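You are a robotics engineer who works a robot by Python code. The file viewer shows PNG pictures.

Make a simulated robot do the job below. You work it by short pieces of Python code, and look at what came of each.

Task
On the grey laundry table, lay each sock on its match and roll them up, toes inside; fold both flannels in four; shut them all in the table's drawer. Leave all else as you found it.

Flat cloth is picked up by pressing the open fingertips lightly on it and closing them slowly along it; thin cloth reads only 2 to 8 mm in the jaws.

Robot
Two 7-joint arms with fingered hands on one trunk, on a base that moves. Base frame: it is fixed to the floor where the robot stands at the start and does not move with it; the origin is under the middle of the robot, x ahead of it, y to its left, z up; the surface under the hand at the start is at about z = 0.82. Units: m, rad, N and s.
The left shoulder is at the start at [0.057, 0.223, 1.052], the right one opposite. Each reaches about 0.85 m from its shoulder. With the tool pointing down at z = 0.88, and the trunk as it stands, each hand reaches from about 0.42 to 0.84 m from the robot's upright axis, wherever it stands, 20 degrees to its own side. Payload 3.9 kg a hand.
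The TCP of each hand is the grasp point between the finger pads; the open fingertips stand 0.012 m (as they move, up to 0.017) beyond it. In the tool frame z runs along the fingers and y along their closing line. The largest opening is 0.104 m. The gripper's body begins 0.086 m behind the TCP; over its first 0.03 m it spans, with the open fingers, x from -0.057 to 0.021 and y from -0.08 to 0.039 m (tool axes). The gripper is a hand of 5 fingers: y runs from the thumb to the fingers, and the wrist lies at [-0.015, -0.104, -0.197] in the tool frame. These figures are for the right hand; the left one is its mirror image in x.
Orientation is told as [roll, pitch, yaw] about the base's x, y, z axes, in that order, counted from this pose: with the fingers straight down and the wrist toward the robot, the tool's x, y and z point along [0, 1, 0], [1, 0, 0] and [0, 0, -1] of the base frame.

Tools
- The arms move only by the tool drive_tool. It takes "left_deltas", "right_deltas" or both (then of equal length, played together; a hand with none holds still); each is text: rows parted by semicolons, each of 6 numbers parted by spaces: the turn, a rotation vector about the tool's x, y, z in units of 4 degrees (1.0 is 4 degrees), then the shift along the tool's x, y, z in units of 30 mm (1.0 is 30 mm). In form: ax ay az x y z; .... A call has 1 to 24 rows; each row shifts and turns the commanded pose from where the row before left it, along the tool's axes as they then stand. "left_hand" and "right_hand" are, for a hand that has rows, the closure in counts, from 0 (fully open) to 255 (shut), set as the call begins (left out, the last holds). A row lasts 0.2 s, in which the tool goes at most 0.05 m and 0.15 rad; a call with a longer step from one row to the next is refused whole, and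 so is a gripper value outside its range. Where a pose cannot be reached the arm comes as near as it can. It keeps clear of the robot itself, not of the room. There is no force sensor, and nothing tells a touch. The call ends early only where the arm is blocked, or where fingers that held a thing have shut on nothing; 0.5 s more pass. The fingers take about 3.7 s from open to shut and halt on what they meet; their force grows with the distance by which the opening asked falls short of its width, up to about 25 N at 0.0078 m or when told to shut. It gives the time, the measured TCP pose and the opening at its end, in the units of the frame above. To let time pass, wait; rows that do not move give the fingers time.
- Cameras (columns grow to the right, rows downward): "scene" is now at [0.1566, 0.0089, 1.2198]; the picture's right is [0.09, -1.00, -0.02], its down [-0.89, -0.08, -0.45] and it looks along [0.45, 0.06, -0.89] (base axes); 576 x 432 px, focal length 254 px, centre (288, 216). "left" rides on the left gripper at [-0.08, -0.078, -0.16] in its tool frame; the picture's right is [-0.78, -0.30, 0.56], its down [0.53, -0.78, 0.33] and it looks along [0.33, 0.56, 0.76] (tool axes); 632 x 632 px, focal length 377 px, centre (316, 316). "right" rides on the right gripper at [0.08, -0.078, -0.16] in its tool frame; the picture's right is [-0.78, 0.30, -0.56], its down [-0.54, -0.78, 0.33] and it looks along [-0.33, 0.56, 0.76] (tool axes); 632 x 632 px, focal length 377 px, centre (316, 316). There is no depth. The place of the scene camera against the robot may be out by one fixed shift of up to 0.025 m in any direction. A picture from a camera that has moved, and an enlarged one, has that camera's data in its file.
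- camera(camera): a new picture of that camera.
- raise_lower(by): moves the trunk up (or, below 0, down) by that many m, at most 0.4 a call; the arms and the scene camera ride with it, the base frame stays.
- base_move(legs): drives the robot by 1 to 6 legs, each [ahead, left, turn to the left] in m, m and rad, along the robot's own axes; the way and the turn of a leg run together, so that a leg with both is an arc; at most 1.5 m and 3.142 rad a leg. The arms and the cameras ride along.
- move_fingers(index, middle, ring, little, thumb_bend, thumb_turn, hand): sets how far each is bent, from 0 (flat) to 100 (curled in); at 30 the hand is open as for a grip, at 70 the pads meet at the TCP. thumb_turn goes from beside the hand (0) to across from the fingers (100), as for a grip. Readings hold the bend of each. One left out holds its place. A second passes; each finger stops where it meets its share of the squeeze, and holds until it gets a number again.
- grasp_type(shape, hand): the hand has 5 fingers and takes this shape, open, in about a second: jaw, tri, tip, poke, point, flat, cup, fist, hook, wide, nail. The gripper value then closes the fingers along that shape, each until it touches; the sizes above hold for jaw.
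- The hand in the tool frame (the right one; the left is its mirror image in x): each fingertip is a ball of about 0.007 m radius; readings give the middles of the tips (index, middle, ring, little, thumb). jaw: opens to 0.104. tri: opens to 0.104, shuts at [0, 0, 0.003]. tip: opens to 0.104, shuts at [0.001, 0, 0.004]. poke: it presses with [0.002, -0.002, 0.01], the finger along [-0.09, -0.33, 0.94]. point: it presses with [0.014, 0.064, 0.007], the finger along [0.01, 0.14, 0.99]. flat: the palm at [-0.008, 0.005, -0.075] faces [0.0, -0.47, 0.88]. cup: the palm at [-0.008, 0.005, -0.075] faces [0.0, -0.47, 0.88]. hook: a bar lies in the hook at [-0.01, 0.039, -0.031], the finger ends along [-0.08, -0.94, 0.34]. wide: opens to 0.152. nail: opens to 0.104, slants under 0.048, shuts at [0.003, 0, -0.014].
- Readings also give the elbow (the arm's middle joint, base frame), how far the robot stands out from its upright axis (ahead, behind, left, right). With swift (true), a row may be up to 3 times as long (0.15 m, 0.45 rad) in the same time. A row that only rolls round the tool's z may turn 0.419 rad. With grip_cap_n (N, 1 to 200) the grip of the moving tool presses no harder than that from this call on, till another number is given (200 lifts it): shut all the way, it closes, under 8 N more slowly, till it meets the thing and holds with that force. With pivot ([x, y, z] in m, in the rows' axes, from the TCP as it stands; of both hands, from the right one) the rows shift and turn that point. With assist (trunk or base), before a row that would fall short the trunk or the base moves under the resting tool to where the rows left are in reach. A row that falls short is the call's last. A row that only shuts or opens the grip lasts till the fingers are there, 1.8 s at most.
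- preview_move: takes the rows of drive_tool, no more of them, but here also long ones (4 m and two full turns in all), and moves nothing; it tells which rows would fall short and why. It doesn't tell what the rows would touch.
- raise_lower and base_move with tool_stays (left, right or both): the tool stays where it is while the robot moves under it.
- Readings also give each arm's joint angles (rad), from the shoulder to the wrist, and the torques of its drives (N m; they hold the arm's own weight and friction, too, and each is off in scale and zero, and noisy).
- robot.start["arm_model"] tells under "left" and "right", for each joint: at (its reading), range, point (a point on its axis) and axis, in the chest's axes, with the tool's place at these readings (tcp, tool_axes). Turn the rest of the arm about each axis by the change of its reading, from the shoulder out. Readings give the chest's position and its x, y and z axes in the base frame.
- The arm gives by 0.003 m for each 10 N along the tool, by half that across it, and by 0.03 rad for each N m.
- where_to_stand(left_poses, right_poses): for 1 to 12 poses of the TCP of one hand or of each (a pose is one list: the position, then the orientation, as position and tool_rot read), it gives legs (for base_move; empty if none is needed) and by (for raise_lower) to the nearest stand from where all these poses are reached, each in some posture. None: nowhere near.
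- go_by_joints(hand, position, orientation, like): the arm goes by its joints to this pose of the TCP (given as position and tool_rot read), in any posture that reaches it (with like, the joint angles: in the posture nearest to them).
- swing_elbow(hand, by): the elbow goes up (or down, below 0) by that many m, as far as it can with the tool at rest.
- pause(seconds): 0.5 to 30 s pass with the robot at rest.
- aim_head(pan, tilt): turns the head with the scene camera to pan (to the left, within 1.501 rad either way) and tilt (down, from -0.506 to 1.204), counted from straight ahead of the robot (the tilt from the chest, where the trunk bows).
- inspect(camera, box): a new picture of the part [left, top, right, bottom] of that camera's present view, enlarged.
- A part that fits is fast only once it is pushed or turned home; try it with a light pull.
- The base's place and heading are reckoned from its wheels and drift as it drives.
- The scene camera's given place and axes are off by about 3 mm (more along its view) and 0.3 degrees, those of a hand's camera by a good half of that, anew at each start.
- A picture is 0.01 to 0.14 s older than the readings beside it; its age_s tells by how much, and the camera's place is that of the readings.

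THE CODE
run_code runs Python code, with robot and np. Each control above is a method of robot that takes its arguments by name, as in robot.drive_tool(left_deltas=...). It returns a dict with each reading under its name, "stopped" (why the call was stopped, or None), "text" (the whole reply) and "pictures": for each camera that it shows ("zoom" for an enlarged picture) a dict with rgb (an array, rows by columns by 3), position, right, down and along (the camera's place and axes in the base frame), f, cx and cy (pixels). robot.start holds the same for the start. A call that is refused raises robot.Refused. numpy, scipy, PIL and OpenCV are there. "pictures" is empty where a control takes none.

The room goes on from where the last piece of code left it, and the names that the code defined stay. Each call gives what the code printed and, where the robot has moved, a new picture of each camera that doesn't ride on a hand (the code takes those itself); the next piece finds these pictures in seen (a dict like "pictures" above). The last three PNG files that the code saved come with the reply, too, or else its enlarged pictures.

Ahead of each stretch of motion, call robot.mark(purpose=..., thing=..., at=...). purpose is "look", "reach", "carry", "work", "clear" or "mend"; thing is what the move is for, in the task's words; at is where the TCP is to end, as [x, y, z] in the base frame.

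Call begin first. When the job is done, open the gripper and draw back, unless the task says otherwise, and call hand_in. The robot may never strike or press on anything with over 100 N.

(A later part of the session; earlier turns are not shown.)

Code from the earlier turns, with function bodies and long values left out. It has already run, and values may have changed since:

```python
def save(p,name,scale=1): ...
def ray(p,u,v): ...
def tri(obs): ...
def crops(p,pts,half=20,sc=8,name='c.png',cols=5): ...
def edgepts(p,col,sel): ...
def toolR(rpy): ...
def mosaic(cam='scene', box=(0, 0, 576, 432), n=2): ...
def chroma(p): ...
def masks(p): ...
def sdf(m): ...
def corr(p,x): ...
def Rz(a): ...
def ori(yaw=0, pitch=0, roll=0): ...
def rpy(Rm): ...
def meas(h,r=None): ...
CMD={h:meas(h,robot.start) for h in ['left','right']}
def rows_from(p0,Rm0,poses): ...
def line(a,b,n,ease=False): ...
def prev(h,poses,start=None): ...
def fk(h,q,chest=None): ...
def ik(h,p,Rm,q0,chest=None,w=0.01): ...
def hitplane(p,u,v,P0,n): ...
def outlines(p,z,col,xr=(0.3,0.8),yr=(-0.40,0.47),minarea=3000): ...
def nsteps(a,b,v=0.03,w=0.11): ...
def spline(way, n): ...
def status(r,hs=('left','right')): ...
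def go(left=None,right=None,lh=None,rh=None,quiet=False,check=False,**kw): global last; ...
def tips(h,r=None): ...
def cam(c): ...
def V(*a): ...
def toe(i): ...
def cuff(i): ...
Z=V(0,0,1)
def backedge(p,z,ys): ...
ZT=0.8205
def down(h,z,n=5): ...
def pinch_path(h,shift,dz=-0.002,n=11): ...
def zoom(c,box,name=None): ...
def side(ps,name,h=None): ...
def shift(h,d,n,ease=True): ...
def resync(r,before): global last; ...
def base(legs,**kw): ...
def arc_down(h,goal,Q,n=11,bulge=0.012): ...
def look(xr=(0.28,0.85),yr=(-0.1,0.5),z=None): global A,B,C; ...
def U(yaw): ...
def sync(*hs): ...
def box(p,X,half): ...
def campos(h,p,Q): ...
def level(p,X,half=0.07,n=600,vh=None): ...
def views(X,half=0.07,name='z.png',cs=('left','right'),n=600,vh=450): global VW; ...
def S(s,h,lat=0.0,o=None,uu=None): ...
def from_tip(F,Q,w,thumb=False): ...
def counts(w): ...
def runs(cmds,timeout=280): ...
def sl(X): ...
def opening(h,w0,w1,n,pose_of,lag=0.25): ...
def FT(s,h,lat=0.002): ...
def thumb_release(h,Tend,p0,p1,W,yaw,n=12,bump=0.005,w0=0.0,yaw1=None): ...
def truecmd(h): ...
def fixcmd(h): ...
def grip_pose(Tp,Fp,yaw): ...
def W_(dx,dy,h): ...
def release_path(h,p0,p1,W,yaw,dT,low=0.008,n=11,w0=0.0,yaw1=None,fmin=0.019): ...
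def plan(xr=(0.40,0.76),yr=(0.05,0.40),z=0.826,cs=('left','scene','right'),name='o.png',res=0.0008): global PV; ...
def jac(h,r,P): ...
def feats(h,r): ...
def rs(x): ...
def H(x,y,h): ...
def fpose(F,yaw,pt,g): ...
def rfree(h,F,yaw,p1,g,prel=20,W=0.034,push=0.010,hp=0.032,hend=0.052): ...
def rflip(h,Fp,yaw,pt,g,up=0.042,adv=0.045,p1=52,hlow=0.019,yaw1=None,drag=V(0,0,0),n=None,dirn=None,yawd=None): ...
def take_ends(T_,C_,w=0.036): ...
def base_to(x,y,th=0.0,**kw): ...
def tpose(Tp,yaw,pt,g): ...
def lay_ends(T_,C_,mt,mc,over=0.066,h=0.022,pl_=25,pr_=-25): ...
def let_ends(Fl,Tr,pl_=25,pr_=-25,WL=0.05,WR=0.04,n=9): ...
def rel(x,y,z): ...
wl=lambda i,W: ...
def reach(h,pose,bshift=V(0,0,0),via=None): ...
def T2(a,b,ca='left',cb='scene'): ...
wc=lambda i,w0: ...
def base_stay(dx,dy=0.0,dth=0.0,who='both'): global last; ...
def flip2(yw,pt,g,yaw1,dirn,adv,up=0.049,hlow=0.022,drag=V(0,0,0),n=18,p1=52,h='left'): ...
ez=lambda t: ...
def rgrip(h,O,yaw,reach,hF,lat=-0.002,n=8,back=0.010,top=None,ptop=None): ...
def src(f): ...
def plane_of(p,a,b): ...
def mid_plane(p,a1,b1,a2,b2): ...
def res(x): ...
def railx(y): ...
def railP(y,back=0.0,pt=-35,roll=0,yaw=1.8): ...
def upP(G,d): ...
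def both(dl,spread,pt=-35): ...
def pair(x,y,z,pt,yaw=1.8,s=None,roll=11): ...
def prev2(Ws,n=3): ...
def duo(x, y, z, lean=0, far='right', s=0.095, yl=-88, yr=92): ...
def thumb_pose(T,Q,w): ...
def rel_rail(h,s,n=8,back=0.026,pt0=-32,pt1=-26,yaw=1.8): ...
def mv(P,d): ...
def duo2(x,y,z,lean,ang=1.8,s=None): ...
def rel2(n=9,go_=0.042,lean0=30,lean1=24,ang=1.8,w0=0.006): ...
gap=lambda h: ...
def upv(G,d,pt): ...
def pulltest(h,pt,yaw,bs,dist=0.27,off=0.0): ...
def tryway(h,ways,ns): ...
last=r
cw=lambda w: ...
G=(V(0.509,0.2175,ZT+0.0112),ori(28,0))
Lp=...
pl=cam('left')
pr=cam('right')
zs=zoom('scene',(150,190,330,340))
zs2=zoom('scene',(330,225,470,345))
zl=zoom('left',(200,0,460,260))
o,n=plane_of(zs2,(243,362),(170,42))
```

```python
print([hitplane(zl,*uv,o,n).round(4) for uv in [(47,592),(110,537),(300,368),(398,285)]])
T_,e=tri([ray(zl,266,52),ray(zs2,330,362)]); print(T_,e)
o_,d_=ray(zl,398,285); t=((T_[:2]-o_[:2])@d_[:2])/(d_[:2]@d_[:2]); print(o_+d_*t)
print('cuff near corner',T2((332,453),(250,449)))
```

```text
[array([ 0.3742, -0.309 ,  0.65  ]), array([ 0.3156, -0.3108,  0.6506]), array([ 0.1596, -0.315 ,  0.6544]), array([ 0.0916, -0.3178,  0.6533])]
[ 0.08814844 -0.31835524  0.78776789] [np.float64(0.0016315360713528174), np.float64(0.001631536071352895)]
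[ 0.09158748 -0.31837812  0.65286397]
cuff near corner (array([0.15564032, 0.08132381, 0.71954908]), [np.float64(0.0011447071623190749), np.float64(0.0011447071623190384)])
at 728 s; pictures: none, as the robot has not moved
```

```python
ZF=0.652; YW=-87.7
W=[(V(0.177,0.10,0.782),ori(YW,0)),(V(0.175,0.15,0.752),ori(YW,1)),(V(0.173,0.205,0.715),ori(YW,5)),(V(0.171,0.255,0.685),ori(YW,10)),(V(0.170,0.292,ZF+0.018),ori(YW,15))]
Lp=spline([CMD['left']]+W,16)
robot.mark(purpose='carry',thing='blue socks',at=[float(v) for v in W[-1][0]])
r=go(left=Lp,check=True)
print((tips('left')-Z*ZF).round(4).tolist(),gap('left'))
views(CMD['left'][0]+V(0,-0.025,0),0.10,'z.png',cs=('left','scene'),n=600,vh=600)
pl=cam('left'); save(pl,'l.png')
```

```text
left pos [0.1701 0.2924 0.6731] err mm [0.1 0.4 3.1] rot err deg 0.36 rpy [ -0.1  15.3 -87.9] w 0.0 bend [69.0, 71.0, 72.0, 72.0, 63.0, 99.0] q [0.846, 1.063, -1.461, 1.504, 1.644, -0.855, -1.311] tq [11.17, 5.75, 5.19, 0.74, 0.18, 0.16, 0.05]
[[0.1655, 0.2906, 0.0169], [0.1823, 0.2935, 0.0169], [0.1987, 0.2935, 0.0203], [0.2123, 0.2886, 0.0309], [0.1653, 0.3138, 0.0227]] 0.0077
at 734 s; pictures: scene, z.png, l.png
```

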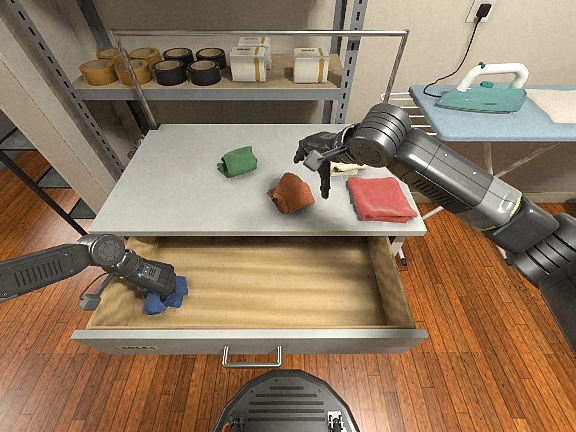

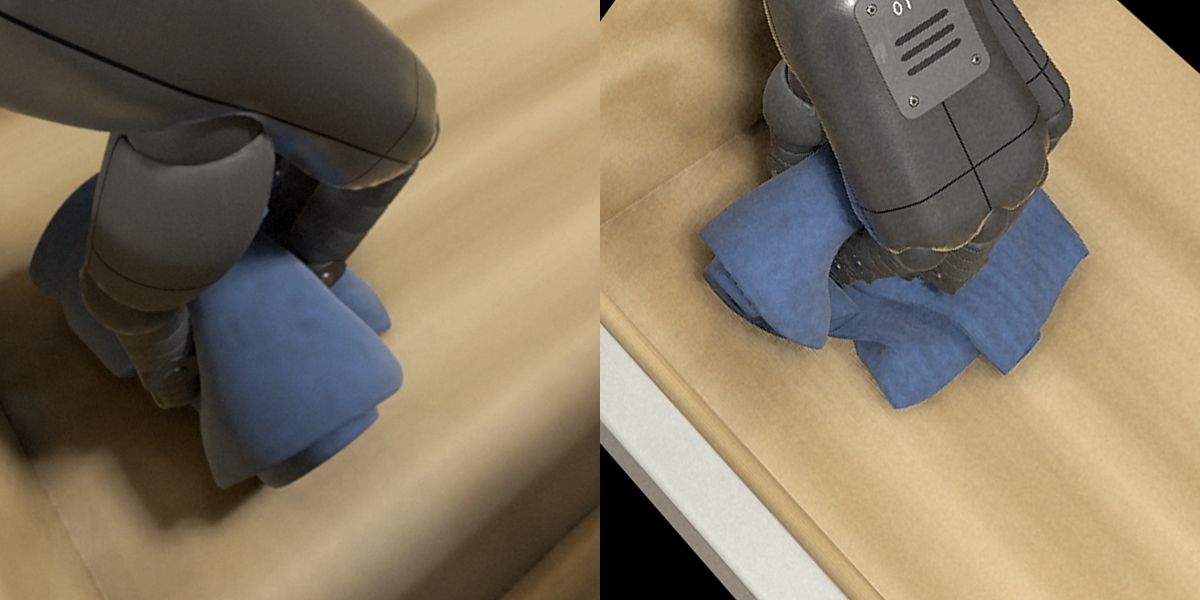

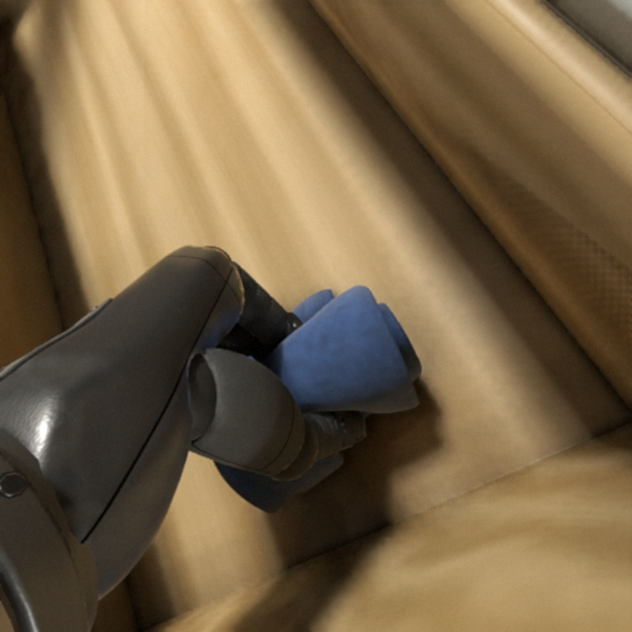

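```python
def drop_path(h,yaw,pt0,pt1,W,n,speed=0.041,back=0.008,hF=0.0175,zf=None,w0=0.008):
    zf=zf or ZF
    p,Q=CMD[h]; tt=np.array(last[h+'_fingertips'])[4]; T0_=p+Q@V(0,tt[1],0.003); P=[]; err=meas(h)[0][2]-p[2]
    for i in range(1,n+1):
        t=i/n; w=min(W,w0+max(0,speed*(0.2*i-0.1))); Q=ori(yaw,pt0+(pt1-pt0)*min(1,t*1.3))
        ty=min(tt[1],-(w/2+0.007)); T=T0_-U(yaw)*back*t
        c=T-Q@V(0,ty,0.003); F=c+Q@V(0,ty+w+0.014,0.004)
        c[2]+=(zf+hF-err-F[2])*min(1,i/2)
        P.append((c,Q))
    return P
Lp=drop_path('left',YW,15,3,0.098,12)
up=spline([Lp[-1],(Lp[-1][0]+V(0,-0.003,0.06),ori(YW,3)),(V(0.19,0.22,0.84),ori(-72,0))],10)
robot.mark(purpose='clear',thing='blue socks',at=[float(v) for v in up[-1][0]])
r=go(left=Lp+up,lh=cw(0.102),check=True)
views(V(0.17,0.27,0.67),0.10,'z.png',cs=('left','scene'),n=700,vh=600)
plan(xr=(0.05,0.30),yr=(0.14,0.38),z=0.665,cs=('left','scene'),res=0.0005)
```

```text
left pos [0.1894 0.2199 0.8431] err mm [-0.6 -0.1  3.1] rot err deg 0.39 rpy [ -0.2   0.2 -72.3] w 0.0973 bend [31.0, 31.0, 31.0, 32.0, 34.0, 97.0] q [0.991, 1.269, -1.293, 1.897, 1.805, -0.871, -0.904] tq [11.03, 4.95, 6.42, 0.97, 0.42, 0.54, 0.11]
at 741 s; pictures: scene, z.png, o.png
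```

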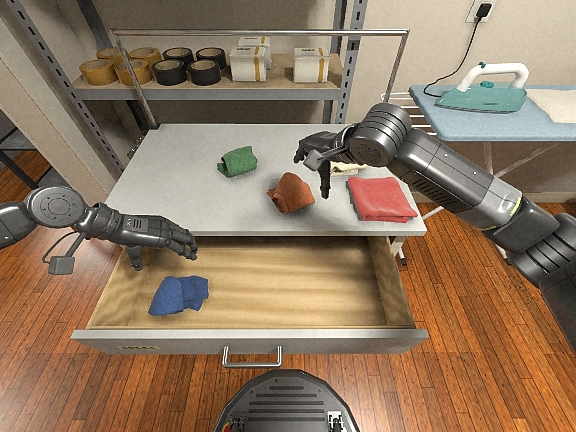

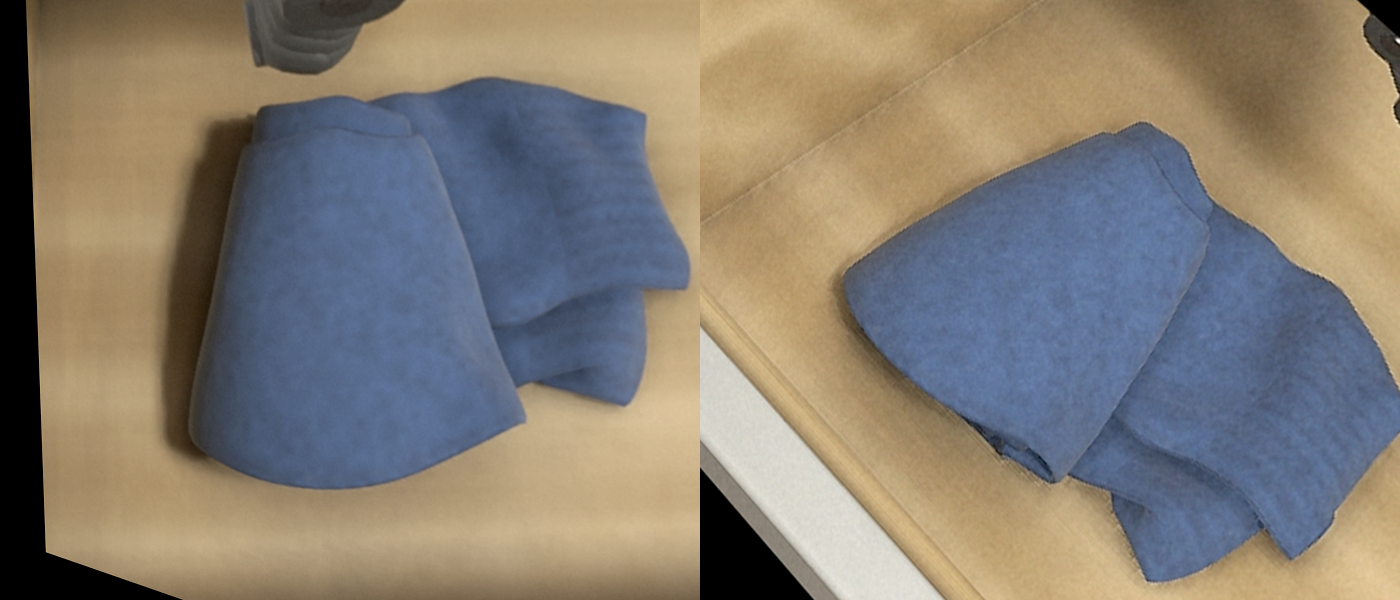

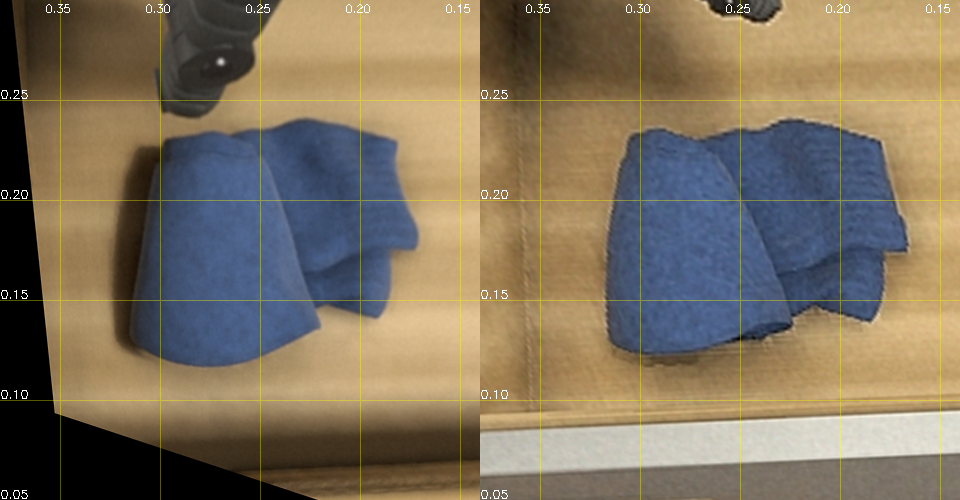

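```python
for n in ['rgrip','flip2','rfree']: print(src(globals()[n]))
print('near-left',T2((192,430),(147,273)),'near-right',T2((525,421),(358,482)),'far right',T2((425,135),(508,226)),'far left',T2((243,146),(412,133)))
print('cuffs',T2((645,115),(700,410)),T2((688,288),(594,559)),T2((627,405),(450,582)))
```

```text
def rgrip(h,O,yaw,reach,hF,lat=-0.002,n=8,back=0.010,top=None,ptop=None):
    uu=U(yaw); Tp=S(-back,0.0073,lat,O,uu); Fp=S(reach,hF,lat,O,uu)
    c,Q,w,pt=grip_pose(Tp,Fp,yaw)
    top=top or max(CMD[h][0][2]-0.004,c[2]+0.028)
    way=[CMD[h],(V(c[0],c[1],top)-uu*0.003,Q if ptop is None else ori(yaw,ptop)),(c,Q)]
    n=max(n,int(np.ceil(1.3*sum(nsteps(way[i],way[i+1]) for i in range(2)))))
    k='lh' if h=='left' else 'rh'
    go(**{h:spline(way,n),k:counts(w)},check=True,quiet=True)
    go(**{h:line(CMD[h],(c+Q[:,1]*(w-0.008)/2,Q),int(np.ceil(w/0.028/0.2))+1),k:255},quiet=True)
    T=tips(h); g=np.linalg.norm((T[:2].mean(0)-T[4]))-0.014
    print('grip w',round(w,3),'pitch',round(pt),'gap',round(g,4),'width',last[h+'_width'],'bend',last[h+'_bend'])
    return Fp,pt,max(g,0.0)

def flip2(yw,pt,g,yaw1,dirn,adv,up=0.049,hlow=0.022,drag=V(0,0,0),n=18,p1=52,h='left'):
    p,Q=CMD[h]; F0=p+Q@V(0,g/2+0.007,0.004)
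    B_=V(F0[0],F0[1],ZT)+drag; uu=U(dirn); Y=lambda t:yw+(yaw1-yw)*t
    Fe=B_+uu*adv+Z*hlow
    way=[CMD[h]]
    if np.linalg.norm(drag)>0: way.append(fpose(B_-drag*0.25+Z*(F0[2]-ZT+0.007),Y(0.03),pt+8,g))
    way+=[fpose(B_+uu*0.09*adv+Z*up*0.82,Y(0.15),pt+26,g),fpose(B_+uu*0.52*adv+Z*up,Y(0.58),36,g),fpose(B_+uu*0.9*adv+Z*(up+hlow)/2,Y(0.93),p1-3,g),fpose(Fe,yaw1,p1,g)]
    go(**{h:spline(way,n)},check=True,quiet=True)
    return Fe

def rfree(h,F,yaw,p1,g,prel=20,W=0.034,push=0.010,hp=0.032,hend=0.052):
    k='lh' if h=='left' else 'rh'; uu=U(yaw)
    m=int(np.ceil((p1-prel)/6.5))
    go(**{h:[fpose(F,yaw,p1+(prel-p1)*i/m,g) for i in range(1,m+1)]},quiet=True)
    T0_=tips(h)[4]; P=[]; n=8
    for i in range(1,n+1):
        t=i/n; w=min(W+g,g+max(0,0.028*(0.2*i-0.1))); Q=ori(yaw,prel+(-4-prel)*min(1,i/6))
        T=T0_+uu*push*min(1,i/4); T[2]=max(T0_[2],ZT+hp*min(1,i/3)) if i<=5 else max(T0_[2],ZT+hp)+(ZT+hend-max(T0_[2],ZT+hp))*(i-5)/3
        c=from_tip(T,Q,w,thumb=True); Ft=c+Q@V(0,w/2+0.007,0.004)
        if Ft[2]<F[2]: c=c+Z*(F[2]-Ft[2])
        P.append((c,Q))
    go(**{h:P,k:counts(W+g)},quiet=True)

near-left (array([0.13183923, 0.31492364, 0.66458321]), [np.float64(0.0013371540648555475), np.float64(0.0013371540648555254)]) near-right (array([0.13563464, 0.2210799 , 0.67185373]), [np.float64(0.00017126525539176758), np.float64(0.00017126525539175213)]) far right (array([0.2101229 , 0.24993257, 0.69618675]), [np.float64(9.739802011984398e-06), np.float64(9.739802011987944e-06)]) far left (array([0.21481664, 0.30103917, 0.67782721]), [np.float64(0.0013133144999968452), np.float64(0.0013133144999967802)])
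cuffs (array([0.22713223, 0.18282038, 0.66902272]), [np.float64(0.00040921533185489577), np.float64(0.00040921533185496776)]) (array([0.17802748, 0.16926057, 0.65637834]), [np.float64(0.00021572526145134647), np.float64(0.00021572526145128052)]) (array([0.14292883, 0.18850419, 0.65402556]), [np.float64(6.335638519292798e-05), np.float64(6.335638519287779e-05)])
at 741 s; pictures: none, as the robot has not moved
```

```python
robot.mark(purpose='mend',thing='blue socks',at=[0.183,0.25,0.68])
r=robot.grasp_type(shape='jaw',hand='left'); last=r; print(r['left_width'],r['left_fingertips'])
ERR=V(0,0,0.003)
def gp(Tp,Fp,yaw):
    c,Q,w,pt=grip_pose(np.array(Tp,float),np.array(Fp,float),yaw); return (c-ERR,Q),w,pt
YR_=-90
Fp=V(0.184,0.196,ZF+0.0125); Tp=V(0.184,0.310,ZF+0.040)
G0,w0,pt=gp(Tp,Fp,YR_); print(G0[0],w0,pt)
Lp=spline([CMD['left'],(G0[0]+Z*0.07,ori(YR_,pt-3)),(G0[0]+Z*0.002,G0[1])],12)
r=go(left=Lp,lh=0,check=True)
print((tips('left')-Z*ZF).round(4).tolist())
views(V(0.17,0.25,0.67),0.10,'z.png',cs=('left','scene'),n=700,vh=600)
```

```text
0.097 [[-0.0062, 0.0572, 0.0028], [0.0111, 0.0587, 0.0035], [0.0273, 0.06, -0.0001], [0.0428, 0.0561, -0.0184], [0.0002, -0.059, 0.0019]]
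[0.184      0.25217924 0.67865241] 0.10326998763537072 13.562245764449365
left pos [0.1837 0.2526 0.6838] err mm [-0.3  0.4  3.1] rot err deg 0.44 rpy [ -0.3  13.6 -90.4] w 0.097 bend [31.0, 30.0, 30.0, 32.0, 34.0, 97.0] q [0.873, 1.004, -1.442, 1.532, 1.614, -0.901, -1.258] tq [11.9, 5.02, 5.68, 1.26, 0.46, 0.3, 0.03]
[[0.1771, 0.1977, 0.0157], [0.1944, 0.1963, 0.0146], [0.2106, 0.1941, 0.0177], [0.2262, 0.1935, 0.0363], [0.1843, 0.3104, 0.0438]]
at 745 s; pictures: scene, z.png
```

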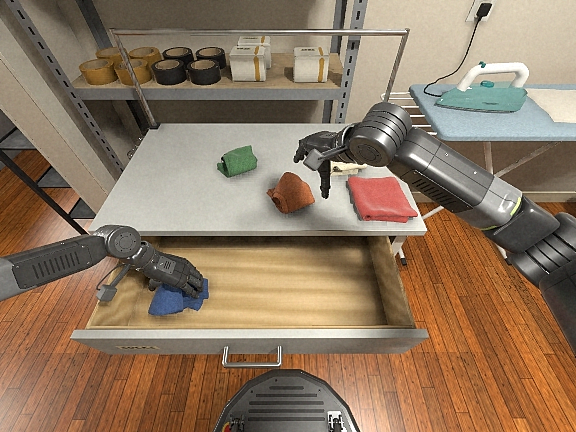

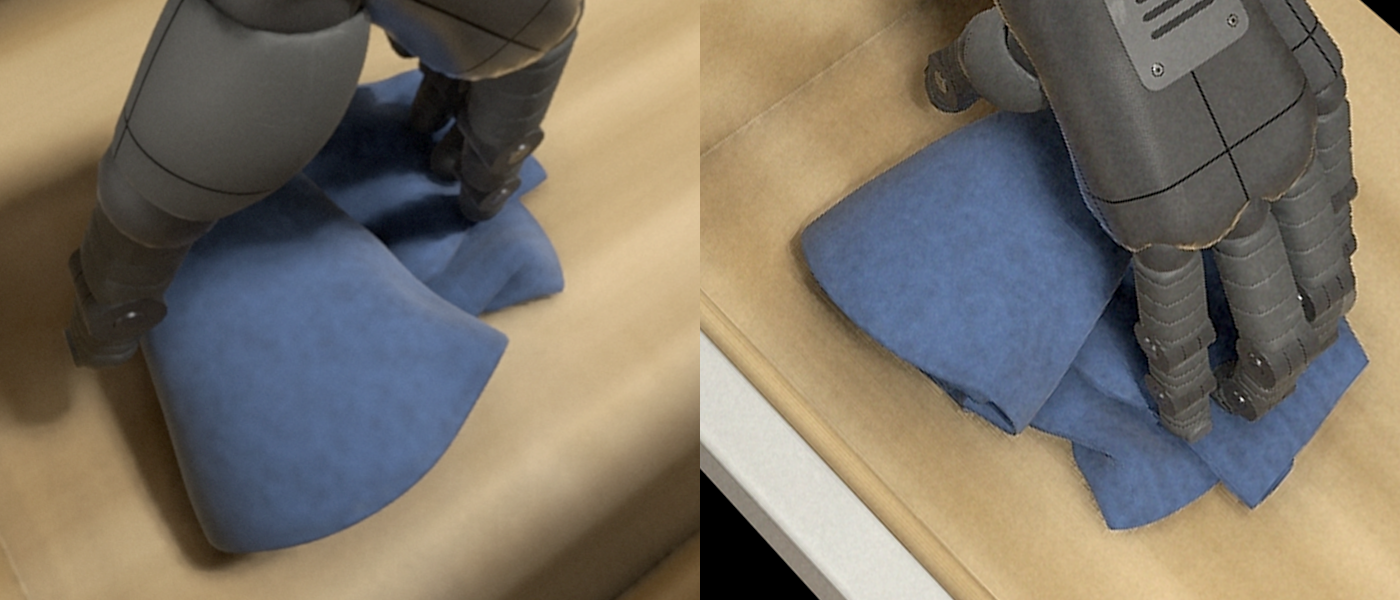

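```python
def push_path(F,yaw,hT,w0,w1,zf,first=0):
    n=int(np.ceil(((w0-w1)/0.028+0.1)/0.2)); P=[]
    for i in range(1,n+1):
        w=max(w1,wc(i,w0)); pt=np.degrees(np.arcsin(min(0.85,(zf+hT-F[2])/(w+0.014))))
        c,Q=fpose(F,yaw,pt,w); P.append((c-ERR,Q))
    return P
Fp=V(0.184,0.196,ZF+0.011)
robot.mark(purpose='work',thing='blue socks',at=[0.184,0.22,0.678])
P=push_path(Fp,YR_,0.039,0.101,0.062,ZF)
r=go(left=P,lh=counts(0.062),grip_cap_n=12,check=True)
print((tips('left')-Z*ZF).round(4).tolist())
views(V(0.17,0.24,0.67),0.10,'z.png',cs=('left','scene'),n=700,vh=600)
```

```text
left pos [0.1841 0.2295 0.6811] err mm [ 0.1 -0.4  3.4] rot err deg 0.39 rpy [ -0.1  21.6 -90.4] w 0.064 bend [46.0, 46.0, 46.0, 46.0, 45.0, 99.0] q [0.916, 0.932, -1.503, 1.606, 1.363, -0.946, -0.976] tq [11.99, 4.2, 5.33, 1.65, 0.41, 0.37, 0.04]
[[0.1774, 0.1953, 0.0113], [0.1945, 0.1955, 0.0113], [0.2124, 0.1942, 0.0154], [0.2262, 0.1865, 0.0255], [0.1845, 0.2673, 0.0412]]
at 748 s; pictures: scene, z.png
```

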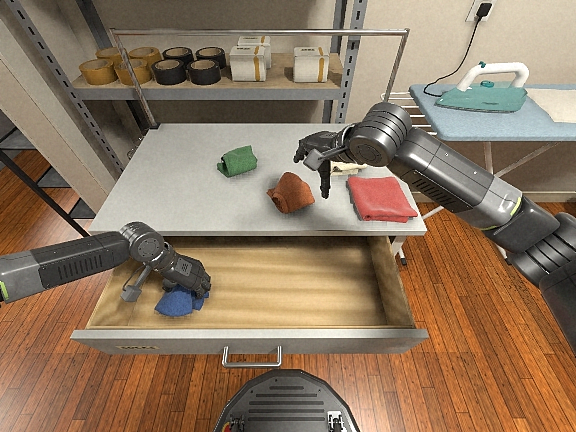

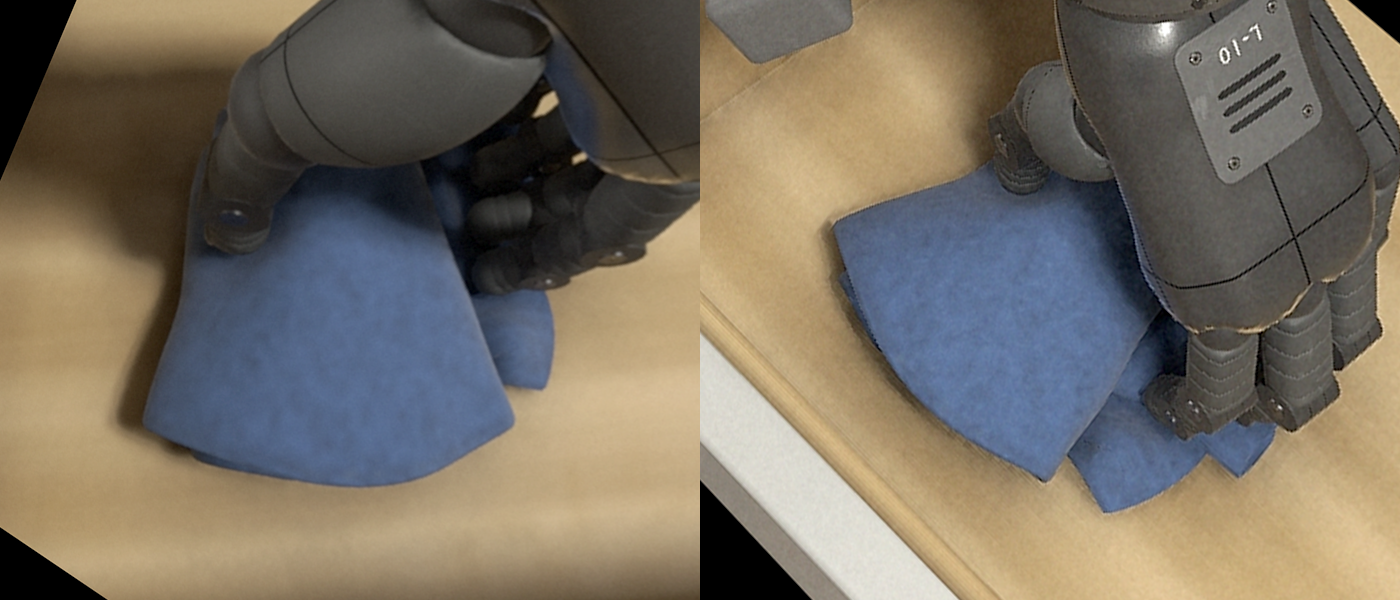

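```python
Tp=V(0.184,0.2675,ZF+0.0405)
a,_,_=gp(Tp,V(0.184,0.1955,ZF+0.018),YR_)
r=go(left=[a],quiet=True)
P=[gp(Tp,V(0.184,y,ZF+h),YR_)[0] for y,h in ((0.192,0.018),(0.186,0.018),(0.181,0.016),(0.179,0.0108))]
_,w1,_=gp(Tp,V(0.184,0.179,ZF+0.011),YR_); print(w1)
r=go(left=P,lh=counts(w1),quiet=True)
Fp=V(0.184,0.179,ZF+0.0108)
P=push_path(Fp,YR_,0.040,w1,0.046,ZF)
r=go(left=P,lh=counts(0.046),check=True)
print((tips('left')-Z*ZF).round(4).tolist())
views(V(0.17,0.23,0.67),0.10,'z.png',cs=('left','scene'),n=700,vh=600)
```

```text
0.0792871909749672
left pos [0.1836 0.2036 0.6812] err mm [-0.4  0.3  3.3] rot err deg 0.4 rpy [ -0.3  29.3 -90.4] w 0.0457 bend [52.0, 52.0, 52.0, 52.0, 53.0, 100.0] q [0.965, 0.831, -1.578, 1.644, 1.173, -1.042, -0.737] tq [13.53, 2.1, 5.17, 1.94, 0.1, 0.22, 0.14]
[[0.1772, 0.1785, 0.0112], [0.1943, 0.1795, 0.0104], [0.2115, 0.1766, 0.0138], [0.2262, 0.1687, 0.0242], [0.1837, 0.2324, 0.0426]]
at 756 s; pictures: scene, z.png
```

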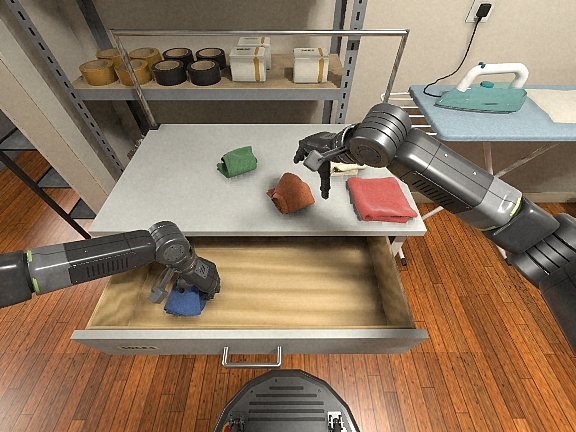

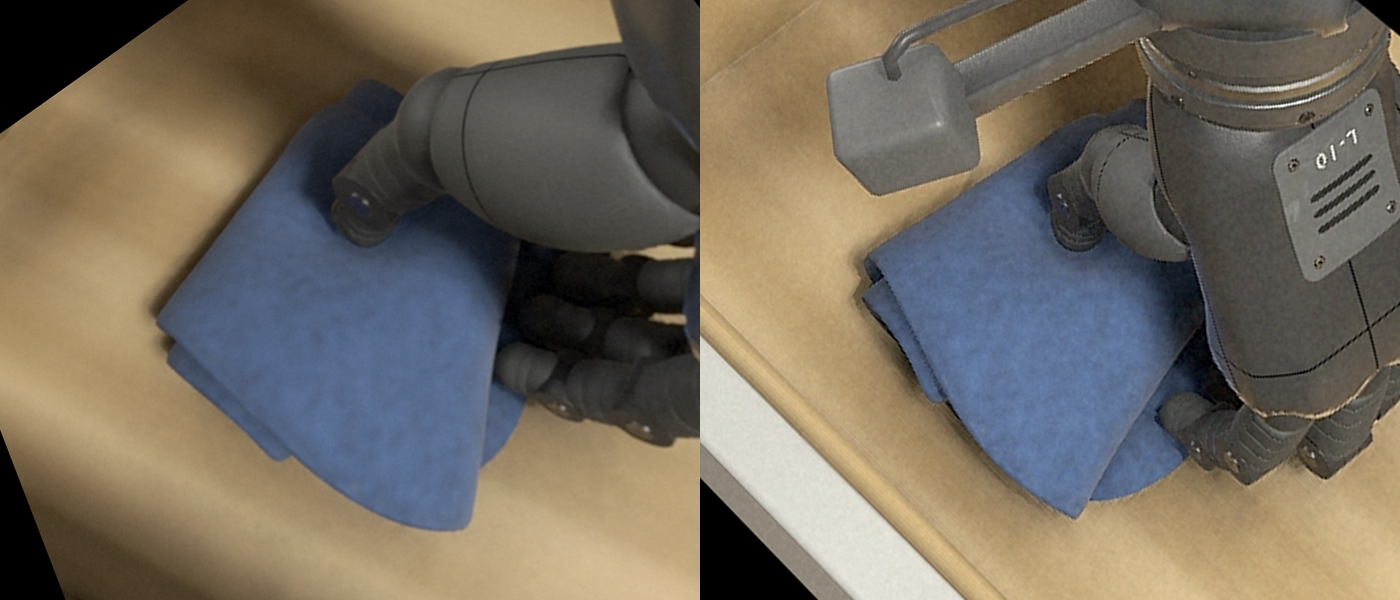

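```python
robot.mark(purpose='carry',thing='blue socks',at=[0.184,0.27,0.678])
r=go(left=shift('left',(-0.003,0.068,0.0003),7),check=True)
print((tips('left')-Z*ZF).round(4).tolist())
robot.mark(purpose='clear',thing='blue socks',at=[0.2,0.23,0.84])
p,Q=CMD['left']
up=spline([CMD['left'],(p+V(0,-0.004,0.02),Q),(p+V(0,-0.012,0.07),ori(YR_,20)),(V(0.20,0.21,0.845),ori(-68,2))],11)
r=go(left=up,check=True)
views(V(0.17,0.29,0.67),0.09,'z.png',cs=('left','scene'),n=700,vh=600)
plan(xr=(0.05,0.30),yr=(0.14,0.38),z=0.665,cs=('left','scene'),res=0.0005)
```

```text
left pos [0.1816 0.2713 0.6813] err mm [0.6 0.  3.1] rot err deg 0.38 rpy [ -0.3  29.2 -90.4] w 0.0457 bend [52.0, 52.0, 52.0, 52.0, 53.0, 100.0] q [0.948, 0.956, -1.552, 1.602, 1.267, -0.995, -0.929] tq [12.14, 4.33, 5.44, 1.05, 0.15, 0.21, 0.07]
[[0.1752, 0.2462, 0.0114], [0.1923, 0.2472, 0.0105], [0.2095, 0.2443, 0.0139], [0.2242, 0.2364, 0.0244], [0.1816, 0.2993, 0.0417]]
left pos [0.1997 0.2103 0.848 ] err mm [-0.3  0.3  3. ] rot err deg 0.59 rpy [  0.1   2.4 -68.4] w 0.0456 bend [52.0, 52.0, 52.0, 52.0, 53.0, 100.0] q [1.051, 1.236, -1.332, 1.922, 1.693, -0.867, -0.723] tq [11.13, 4.0, 6.44, 0.72, 0.29, 0.59, 0.14]
at 762 s; pictures: scene, z.png, o.png
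```

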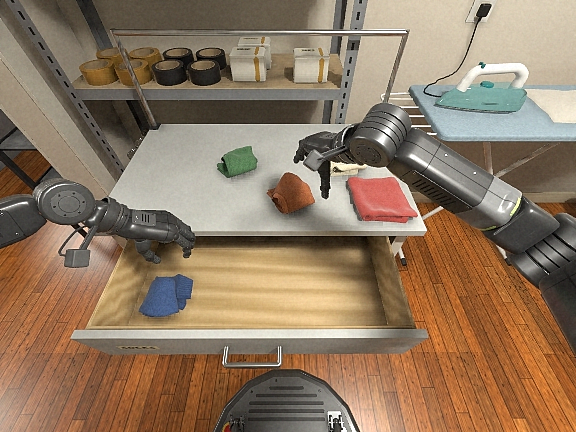

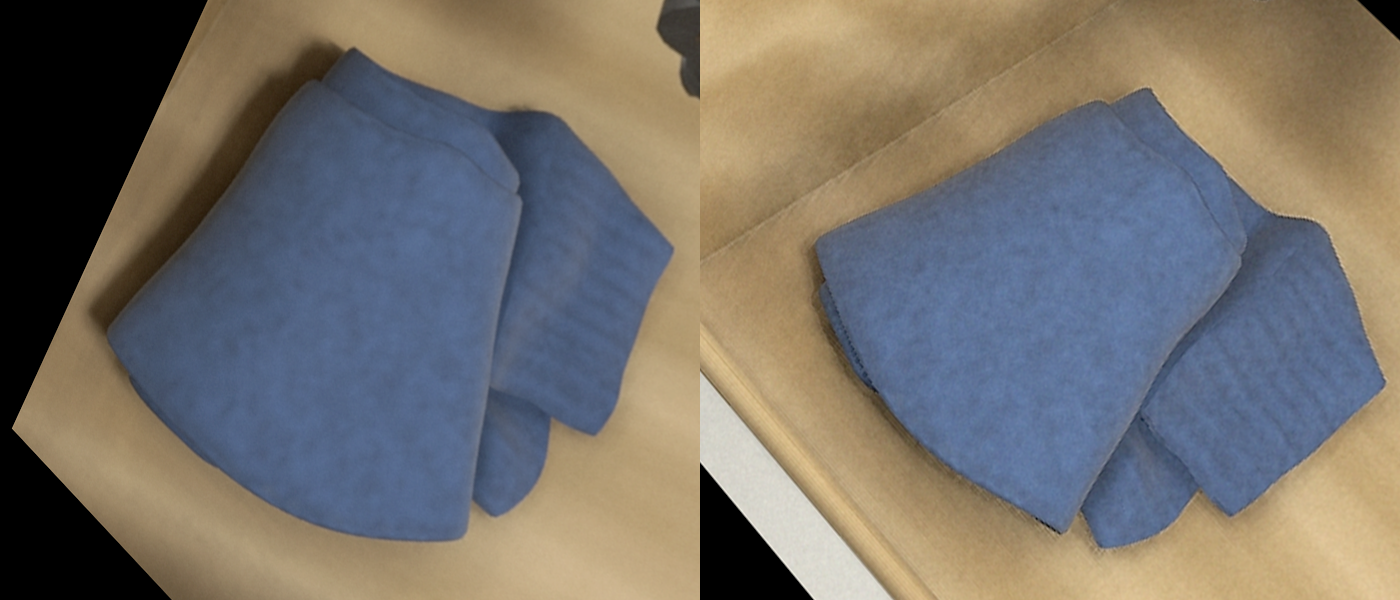

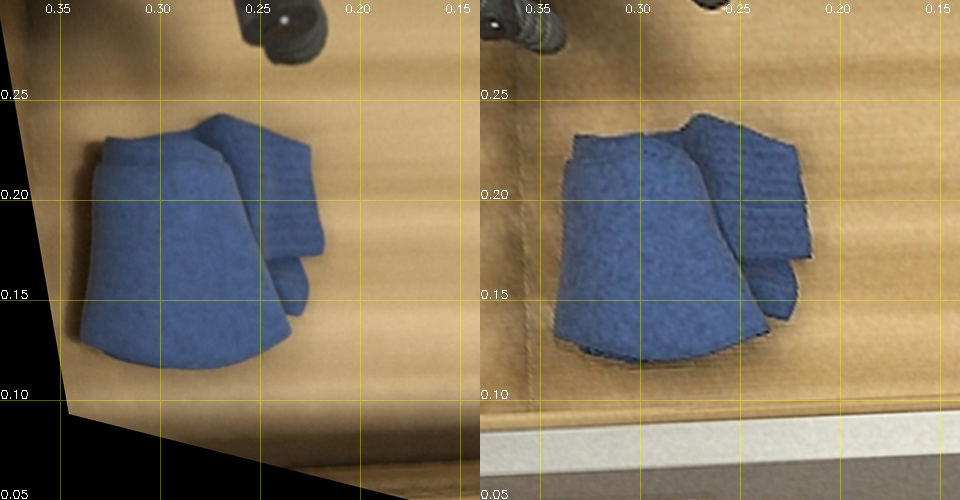

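```python
Fp=V(0.186,0.2285,ZF+0.0108); Tp=V(0.186,0.329,ZF+0.037)
G0,w0,pt=gp(Tp,Fp,YR_); print(w0,pt)
robot.mark(purpose='mend',thing='blue socks',at=[float(v) for v in G0[0]])
Lp=spline([CMD['left'],(G0[0]+V(0,-0.008,0.07),ori(YR_,pt-2)),G0],12)
r=go(left=Lp,lh=counts(w0),check=True)
print((tips('left')-Z*ZF).round(4).tolist())
P=push_path(Fp,YR_,0.0385,w0,0.031,ZF)
r=go(left=P,lh=counts(0.031),check=True)
print((tips('left')-Z*ZF).round(4).tolist())
views(V(0.17,0.27,0.67),0.09,'z.png',cs=('left','scene'),n=700,vh=600)
```

```text
0.08985899094445315 14.611590433884349
left pos [0.1863 0.2783 0.6792] err mm [0.3 0.4 2.9] rot err deg 0.49 rpy [  0.1  14.8 -90.4] w 0.0922 bend [35.0, 35.0, 35.0, 36.0, 34.0, 98.0] q [0.878, 1.019, -1.456, 1.48, 1.649, -0.897, -1.332] tq [11.79, 5.78, 5.48, 1.08, 0.38, 0.25, 0.02]
[[0.1811, 0.2296, 0.01], [0.1981, 0.2285, 0.0104], [0.2141, 0.2267, 0.0132], [0.2288, 0.2238, 0.0293], [0.1861, 0.3301, 0.0379]]
left pos [0.1857 0.2434 0.6804] err mm [-0.3 -0.4  3.6] rot err deg 0.4 rpy [ -0.2  38.2 -90.4] w 0.015 bend [65.0, 66.0, 70.0, 70.0, 61.0, 100.0] q [1.0, 0.833, -1.634, 1.627, 1.082, -1.122, -0.689] tq [13.44, 3.33, 5.34, 1.15, 0.12, 0.16, 0.01]
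[[0.1801, 0.2352, 0.017], [0.1962, 0.2366, 0.0181], [0.2137, 0.2381, 0.0235], [0.2284, 0.2299, 0.0323], [0.1859, 0.2636, 0.0387]]
at 769 s; pictures: scene, z.png
```

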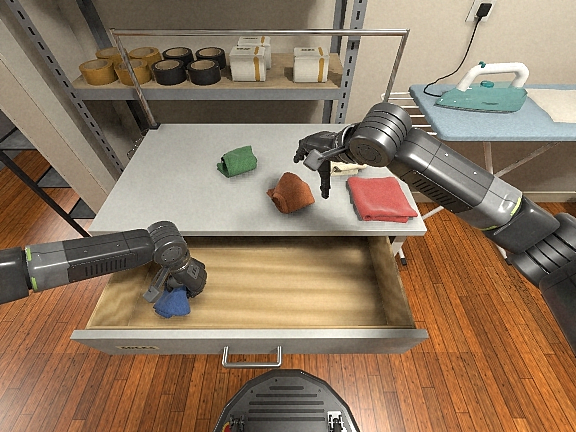

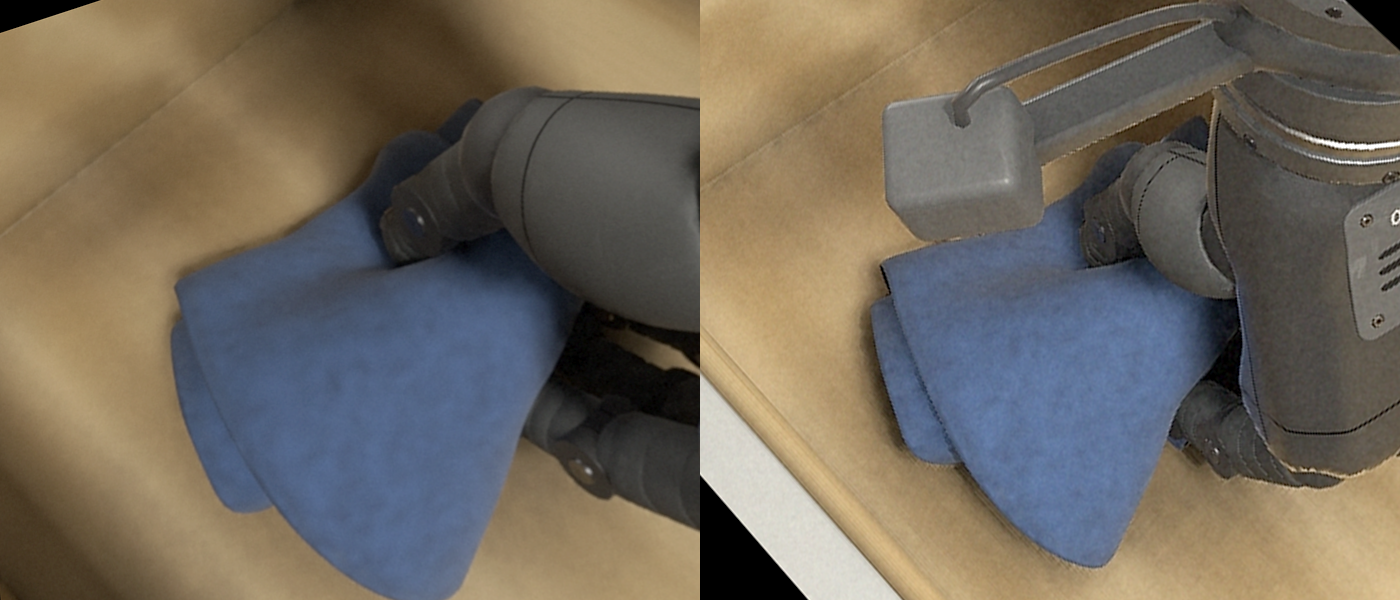

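```python
robot.mark(purpose='carry',thing='blue socks',at=[0.184,0.28,0.68])
r=go(left=shift('left',(-0.002,0.04,0.0),5),quiet=True)
T=tips('left'); Tp0=T[4].copy(); print((T-Z*ZF).round(4).tolist())
robot.mark(purpose='clear',thing='blue socks',at=[0.2,0.23,0.84])
P=[]; w0=0.021; n=8
for i in range(1,n+1):
    w=min(0.058,w0+max(0,0.028*(0.2*i-0.1))); Tp=Tp0+V(0,-0.008*i/n,0); hF=0.0175
    pt=np.degrees(np.arcsin((Tp[2]-ZF-hF)/(w+0.014))); c,Q=tpose(Tp,YR_,pt,w); P.append((c-ERR,Q))
p,Q=P[-1]
up=spline([P[-1],(p+V(0,-0.006,0.02),Q),(p+V(0,-0.014,0.07),ori(YR_,14)),(V(0.20,0.21,0.845),ori(-68,2))],11)
r=go(left=P+up,lh=counts(0.06),check=True)
views(V(0.17,0.29,0.67),0.09,'z.png',cs=('left','scene'),n=700,vh=600)
plan(xr=(0.05,0.30),yr=(0.14,0.38),z=0.665,cs=('left','scene'),res=0.0005)
```

```text
[[0.1771, 0.2775, 0.019], [0.195, 0.28, 0.0185], [0.2115, 0.2817, 0.0272], [0.2264, 0.2723, 0.0343], [0.1826, 0.302, 0.0387]]
left pos [0.1994 0.2095 0.8494] err mm [-0.6 -0.5  4.4] rot err deg 0.58 rpy [ -0.2   2.1 -68.5] w 0.0589 bend [47.0, 47.0, 47.0, 47.0, 48.0, 100.0] q [1.045, 1.236, -1.325, 1.92, 1.703, -0.871, -0.73] tq [10.78, 4.04, 6.39, 0.53, 0.33, 0.7, 0.05]
at 777 s; pictures: scene, z.png, o.png
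```

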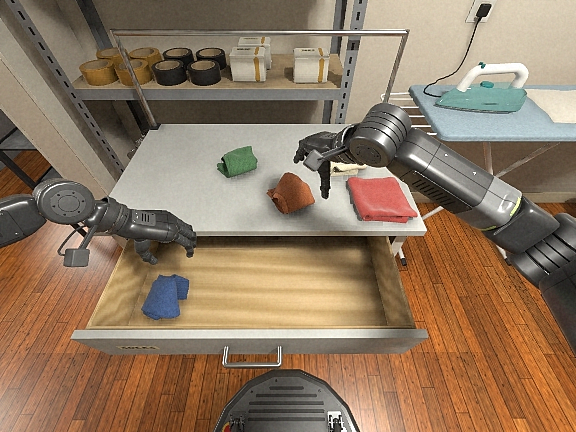

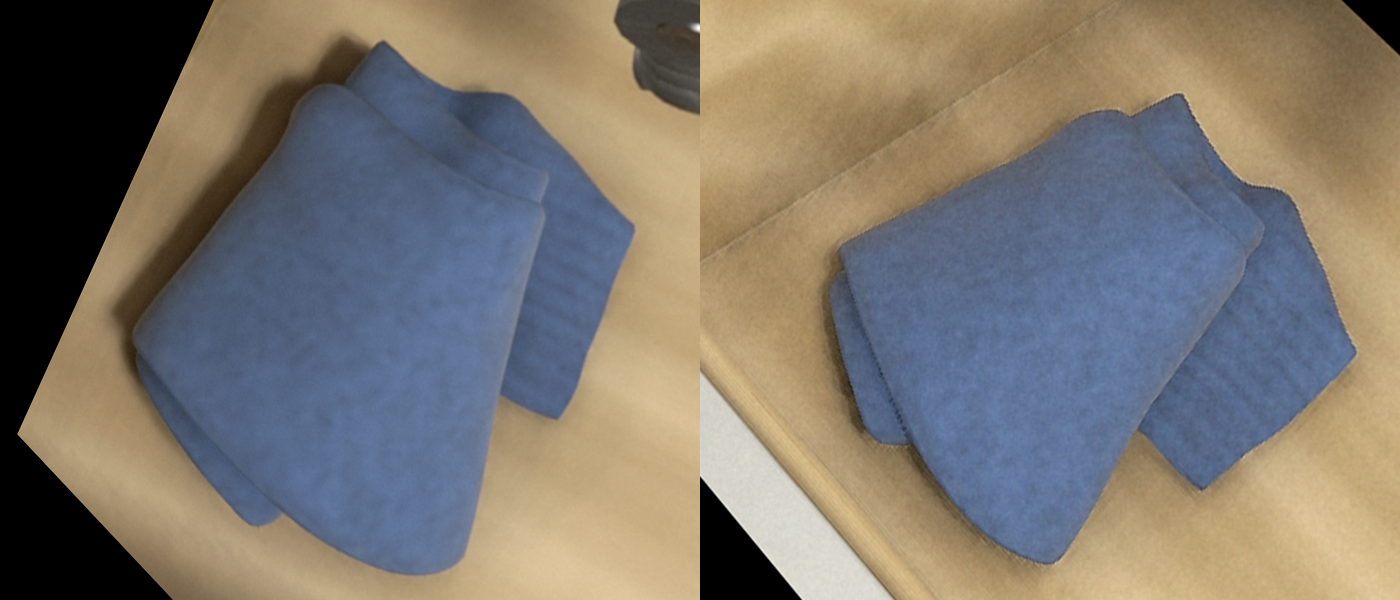

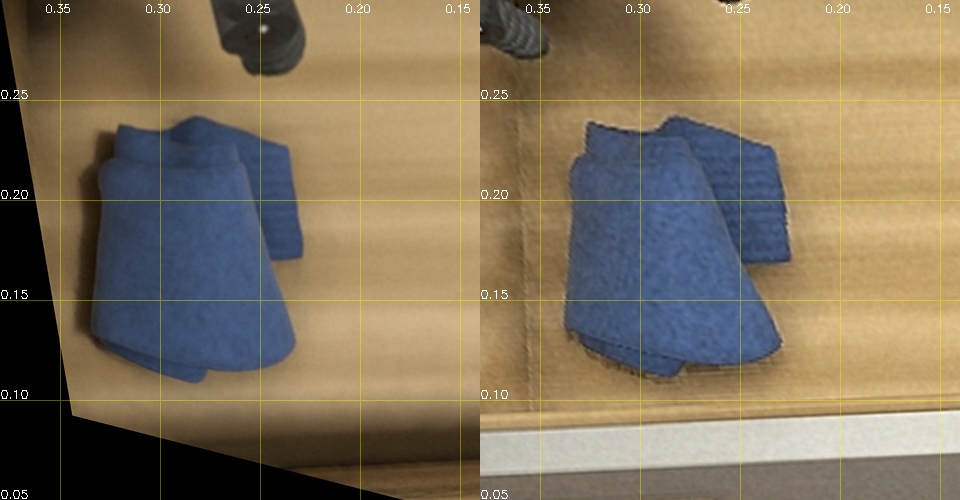

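```python
robot.mark(purpose='reach',thing='green socks',at=[0.52,0.11,0.84])
Lp=spline([CMD['left'],(V(0.27,0.18,0.92),ori(-38,-6)),(V(0.42,0.125,0.93),ori(8,-14)),(V(0.495,0.095,0.905),ori(28,-16))],20)
Rp=line(CMD['right'],(V(0.345,-0.125,0.95),ori(36,-14)),20,True)
r=go(left=Lp,lh=counts(0.08),check=True)
views(V(0.555,0.115,0.835),0.085,'z.png',cs=('left','right','scene'),n=600,vh=500)
plan(xr=(0.44,0.68),yr=(0.0,0.24),z=0.835,res=0.0005)
```

```text
left pos [0.4941 0.0918 0.9077] err mm [-0.9 -3.2  2.7] rot err deg 0.54 rpy [  0.4 -16.3  27.6] w 0.0793 bend [39.0, 39.0, 40.0, 40.0, 40.0, 99.0] q [1.222, 0.276, -1.271, 1.21, 0.248, -1.393, 1.381] tq [20.07, -0.43, 5.59, 2.02, -1.01, 0.32, 0.06]
at 784 s; pictures: scene, z.png, o.png
```

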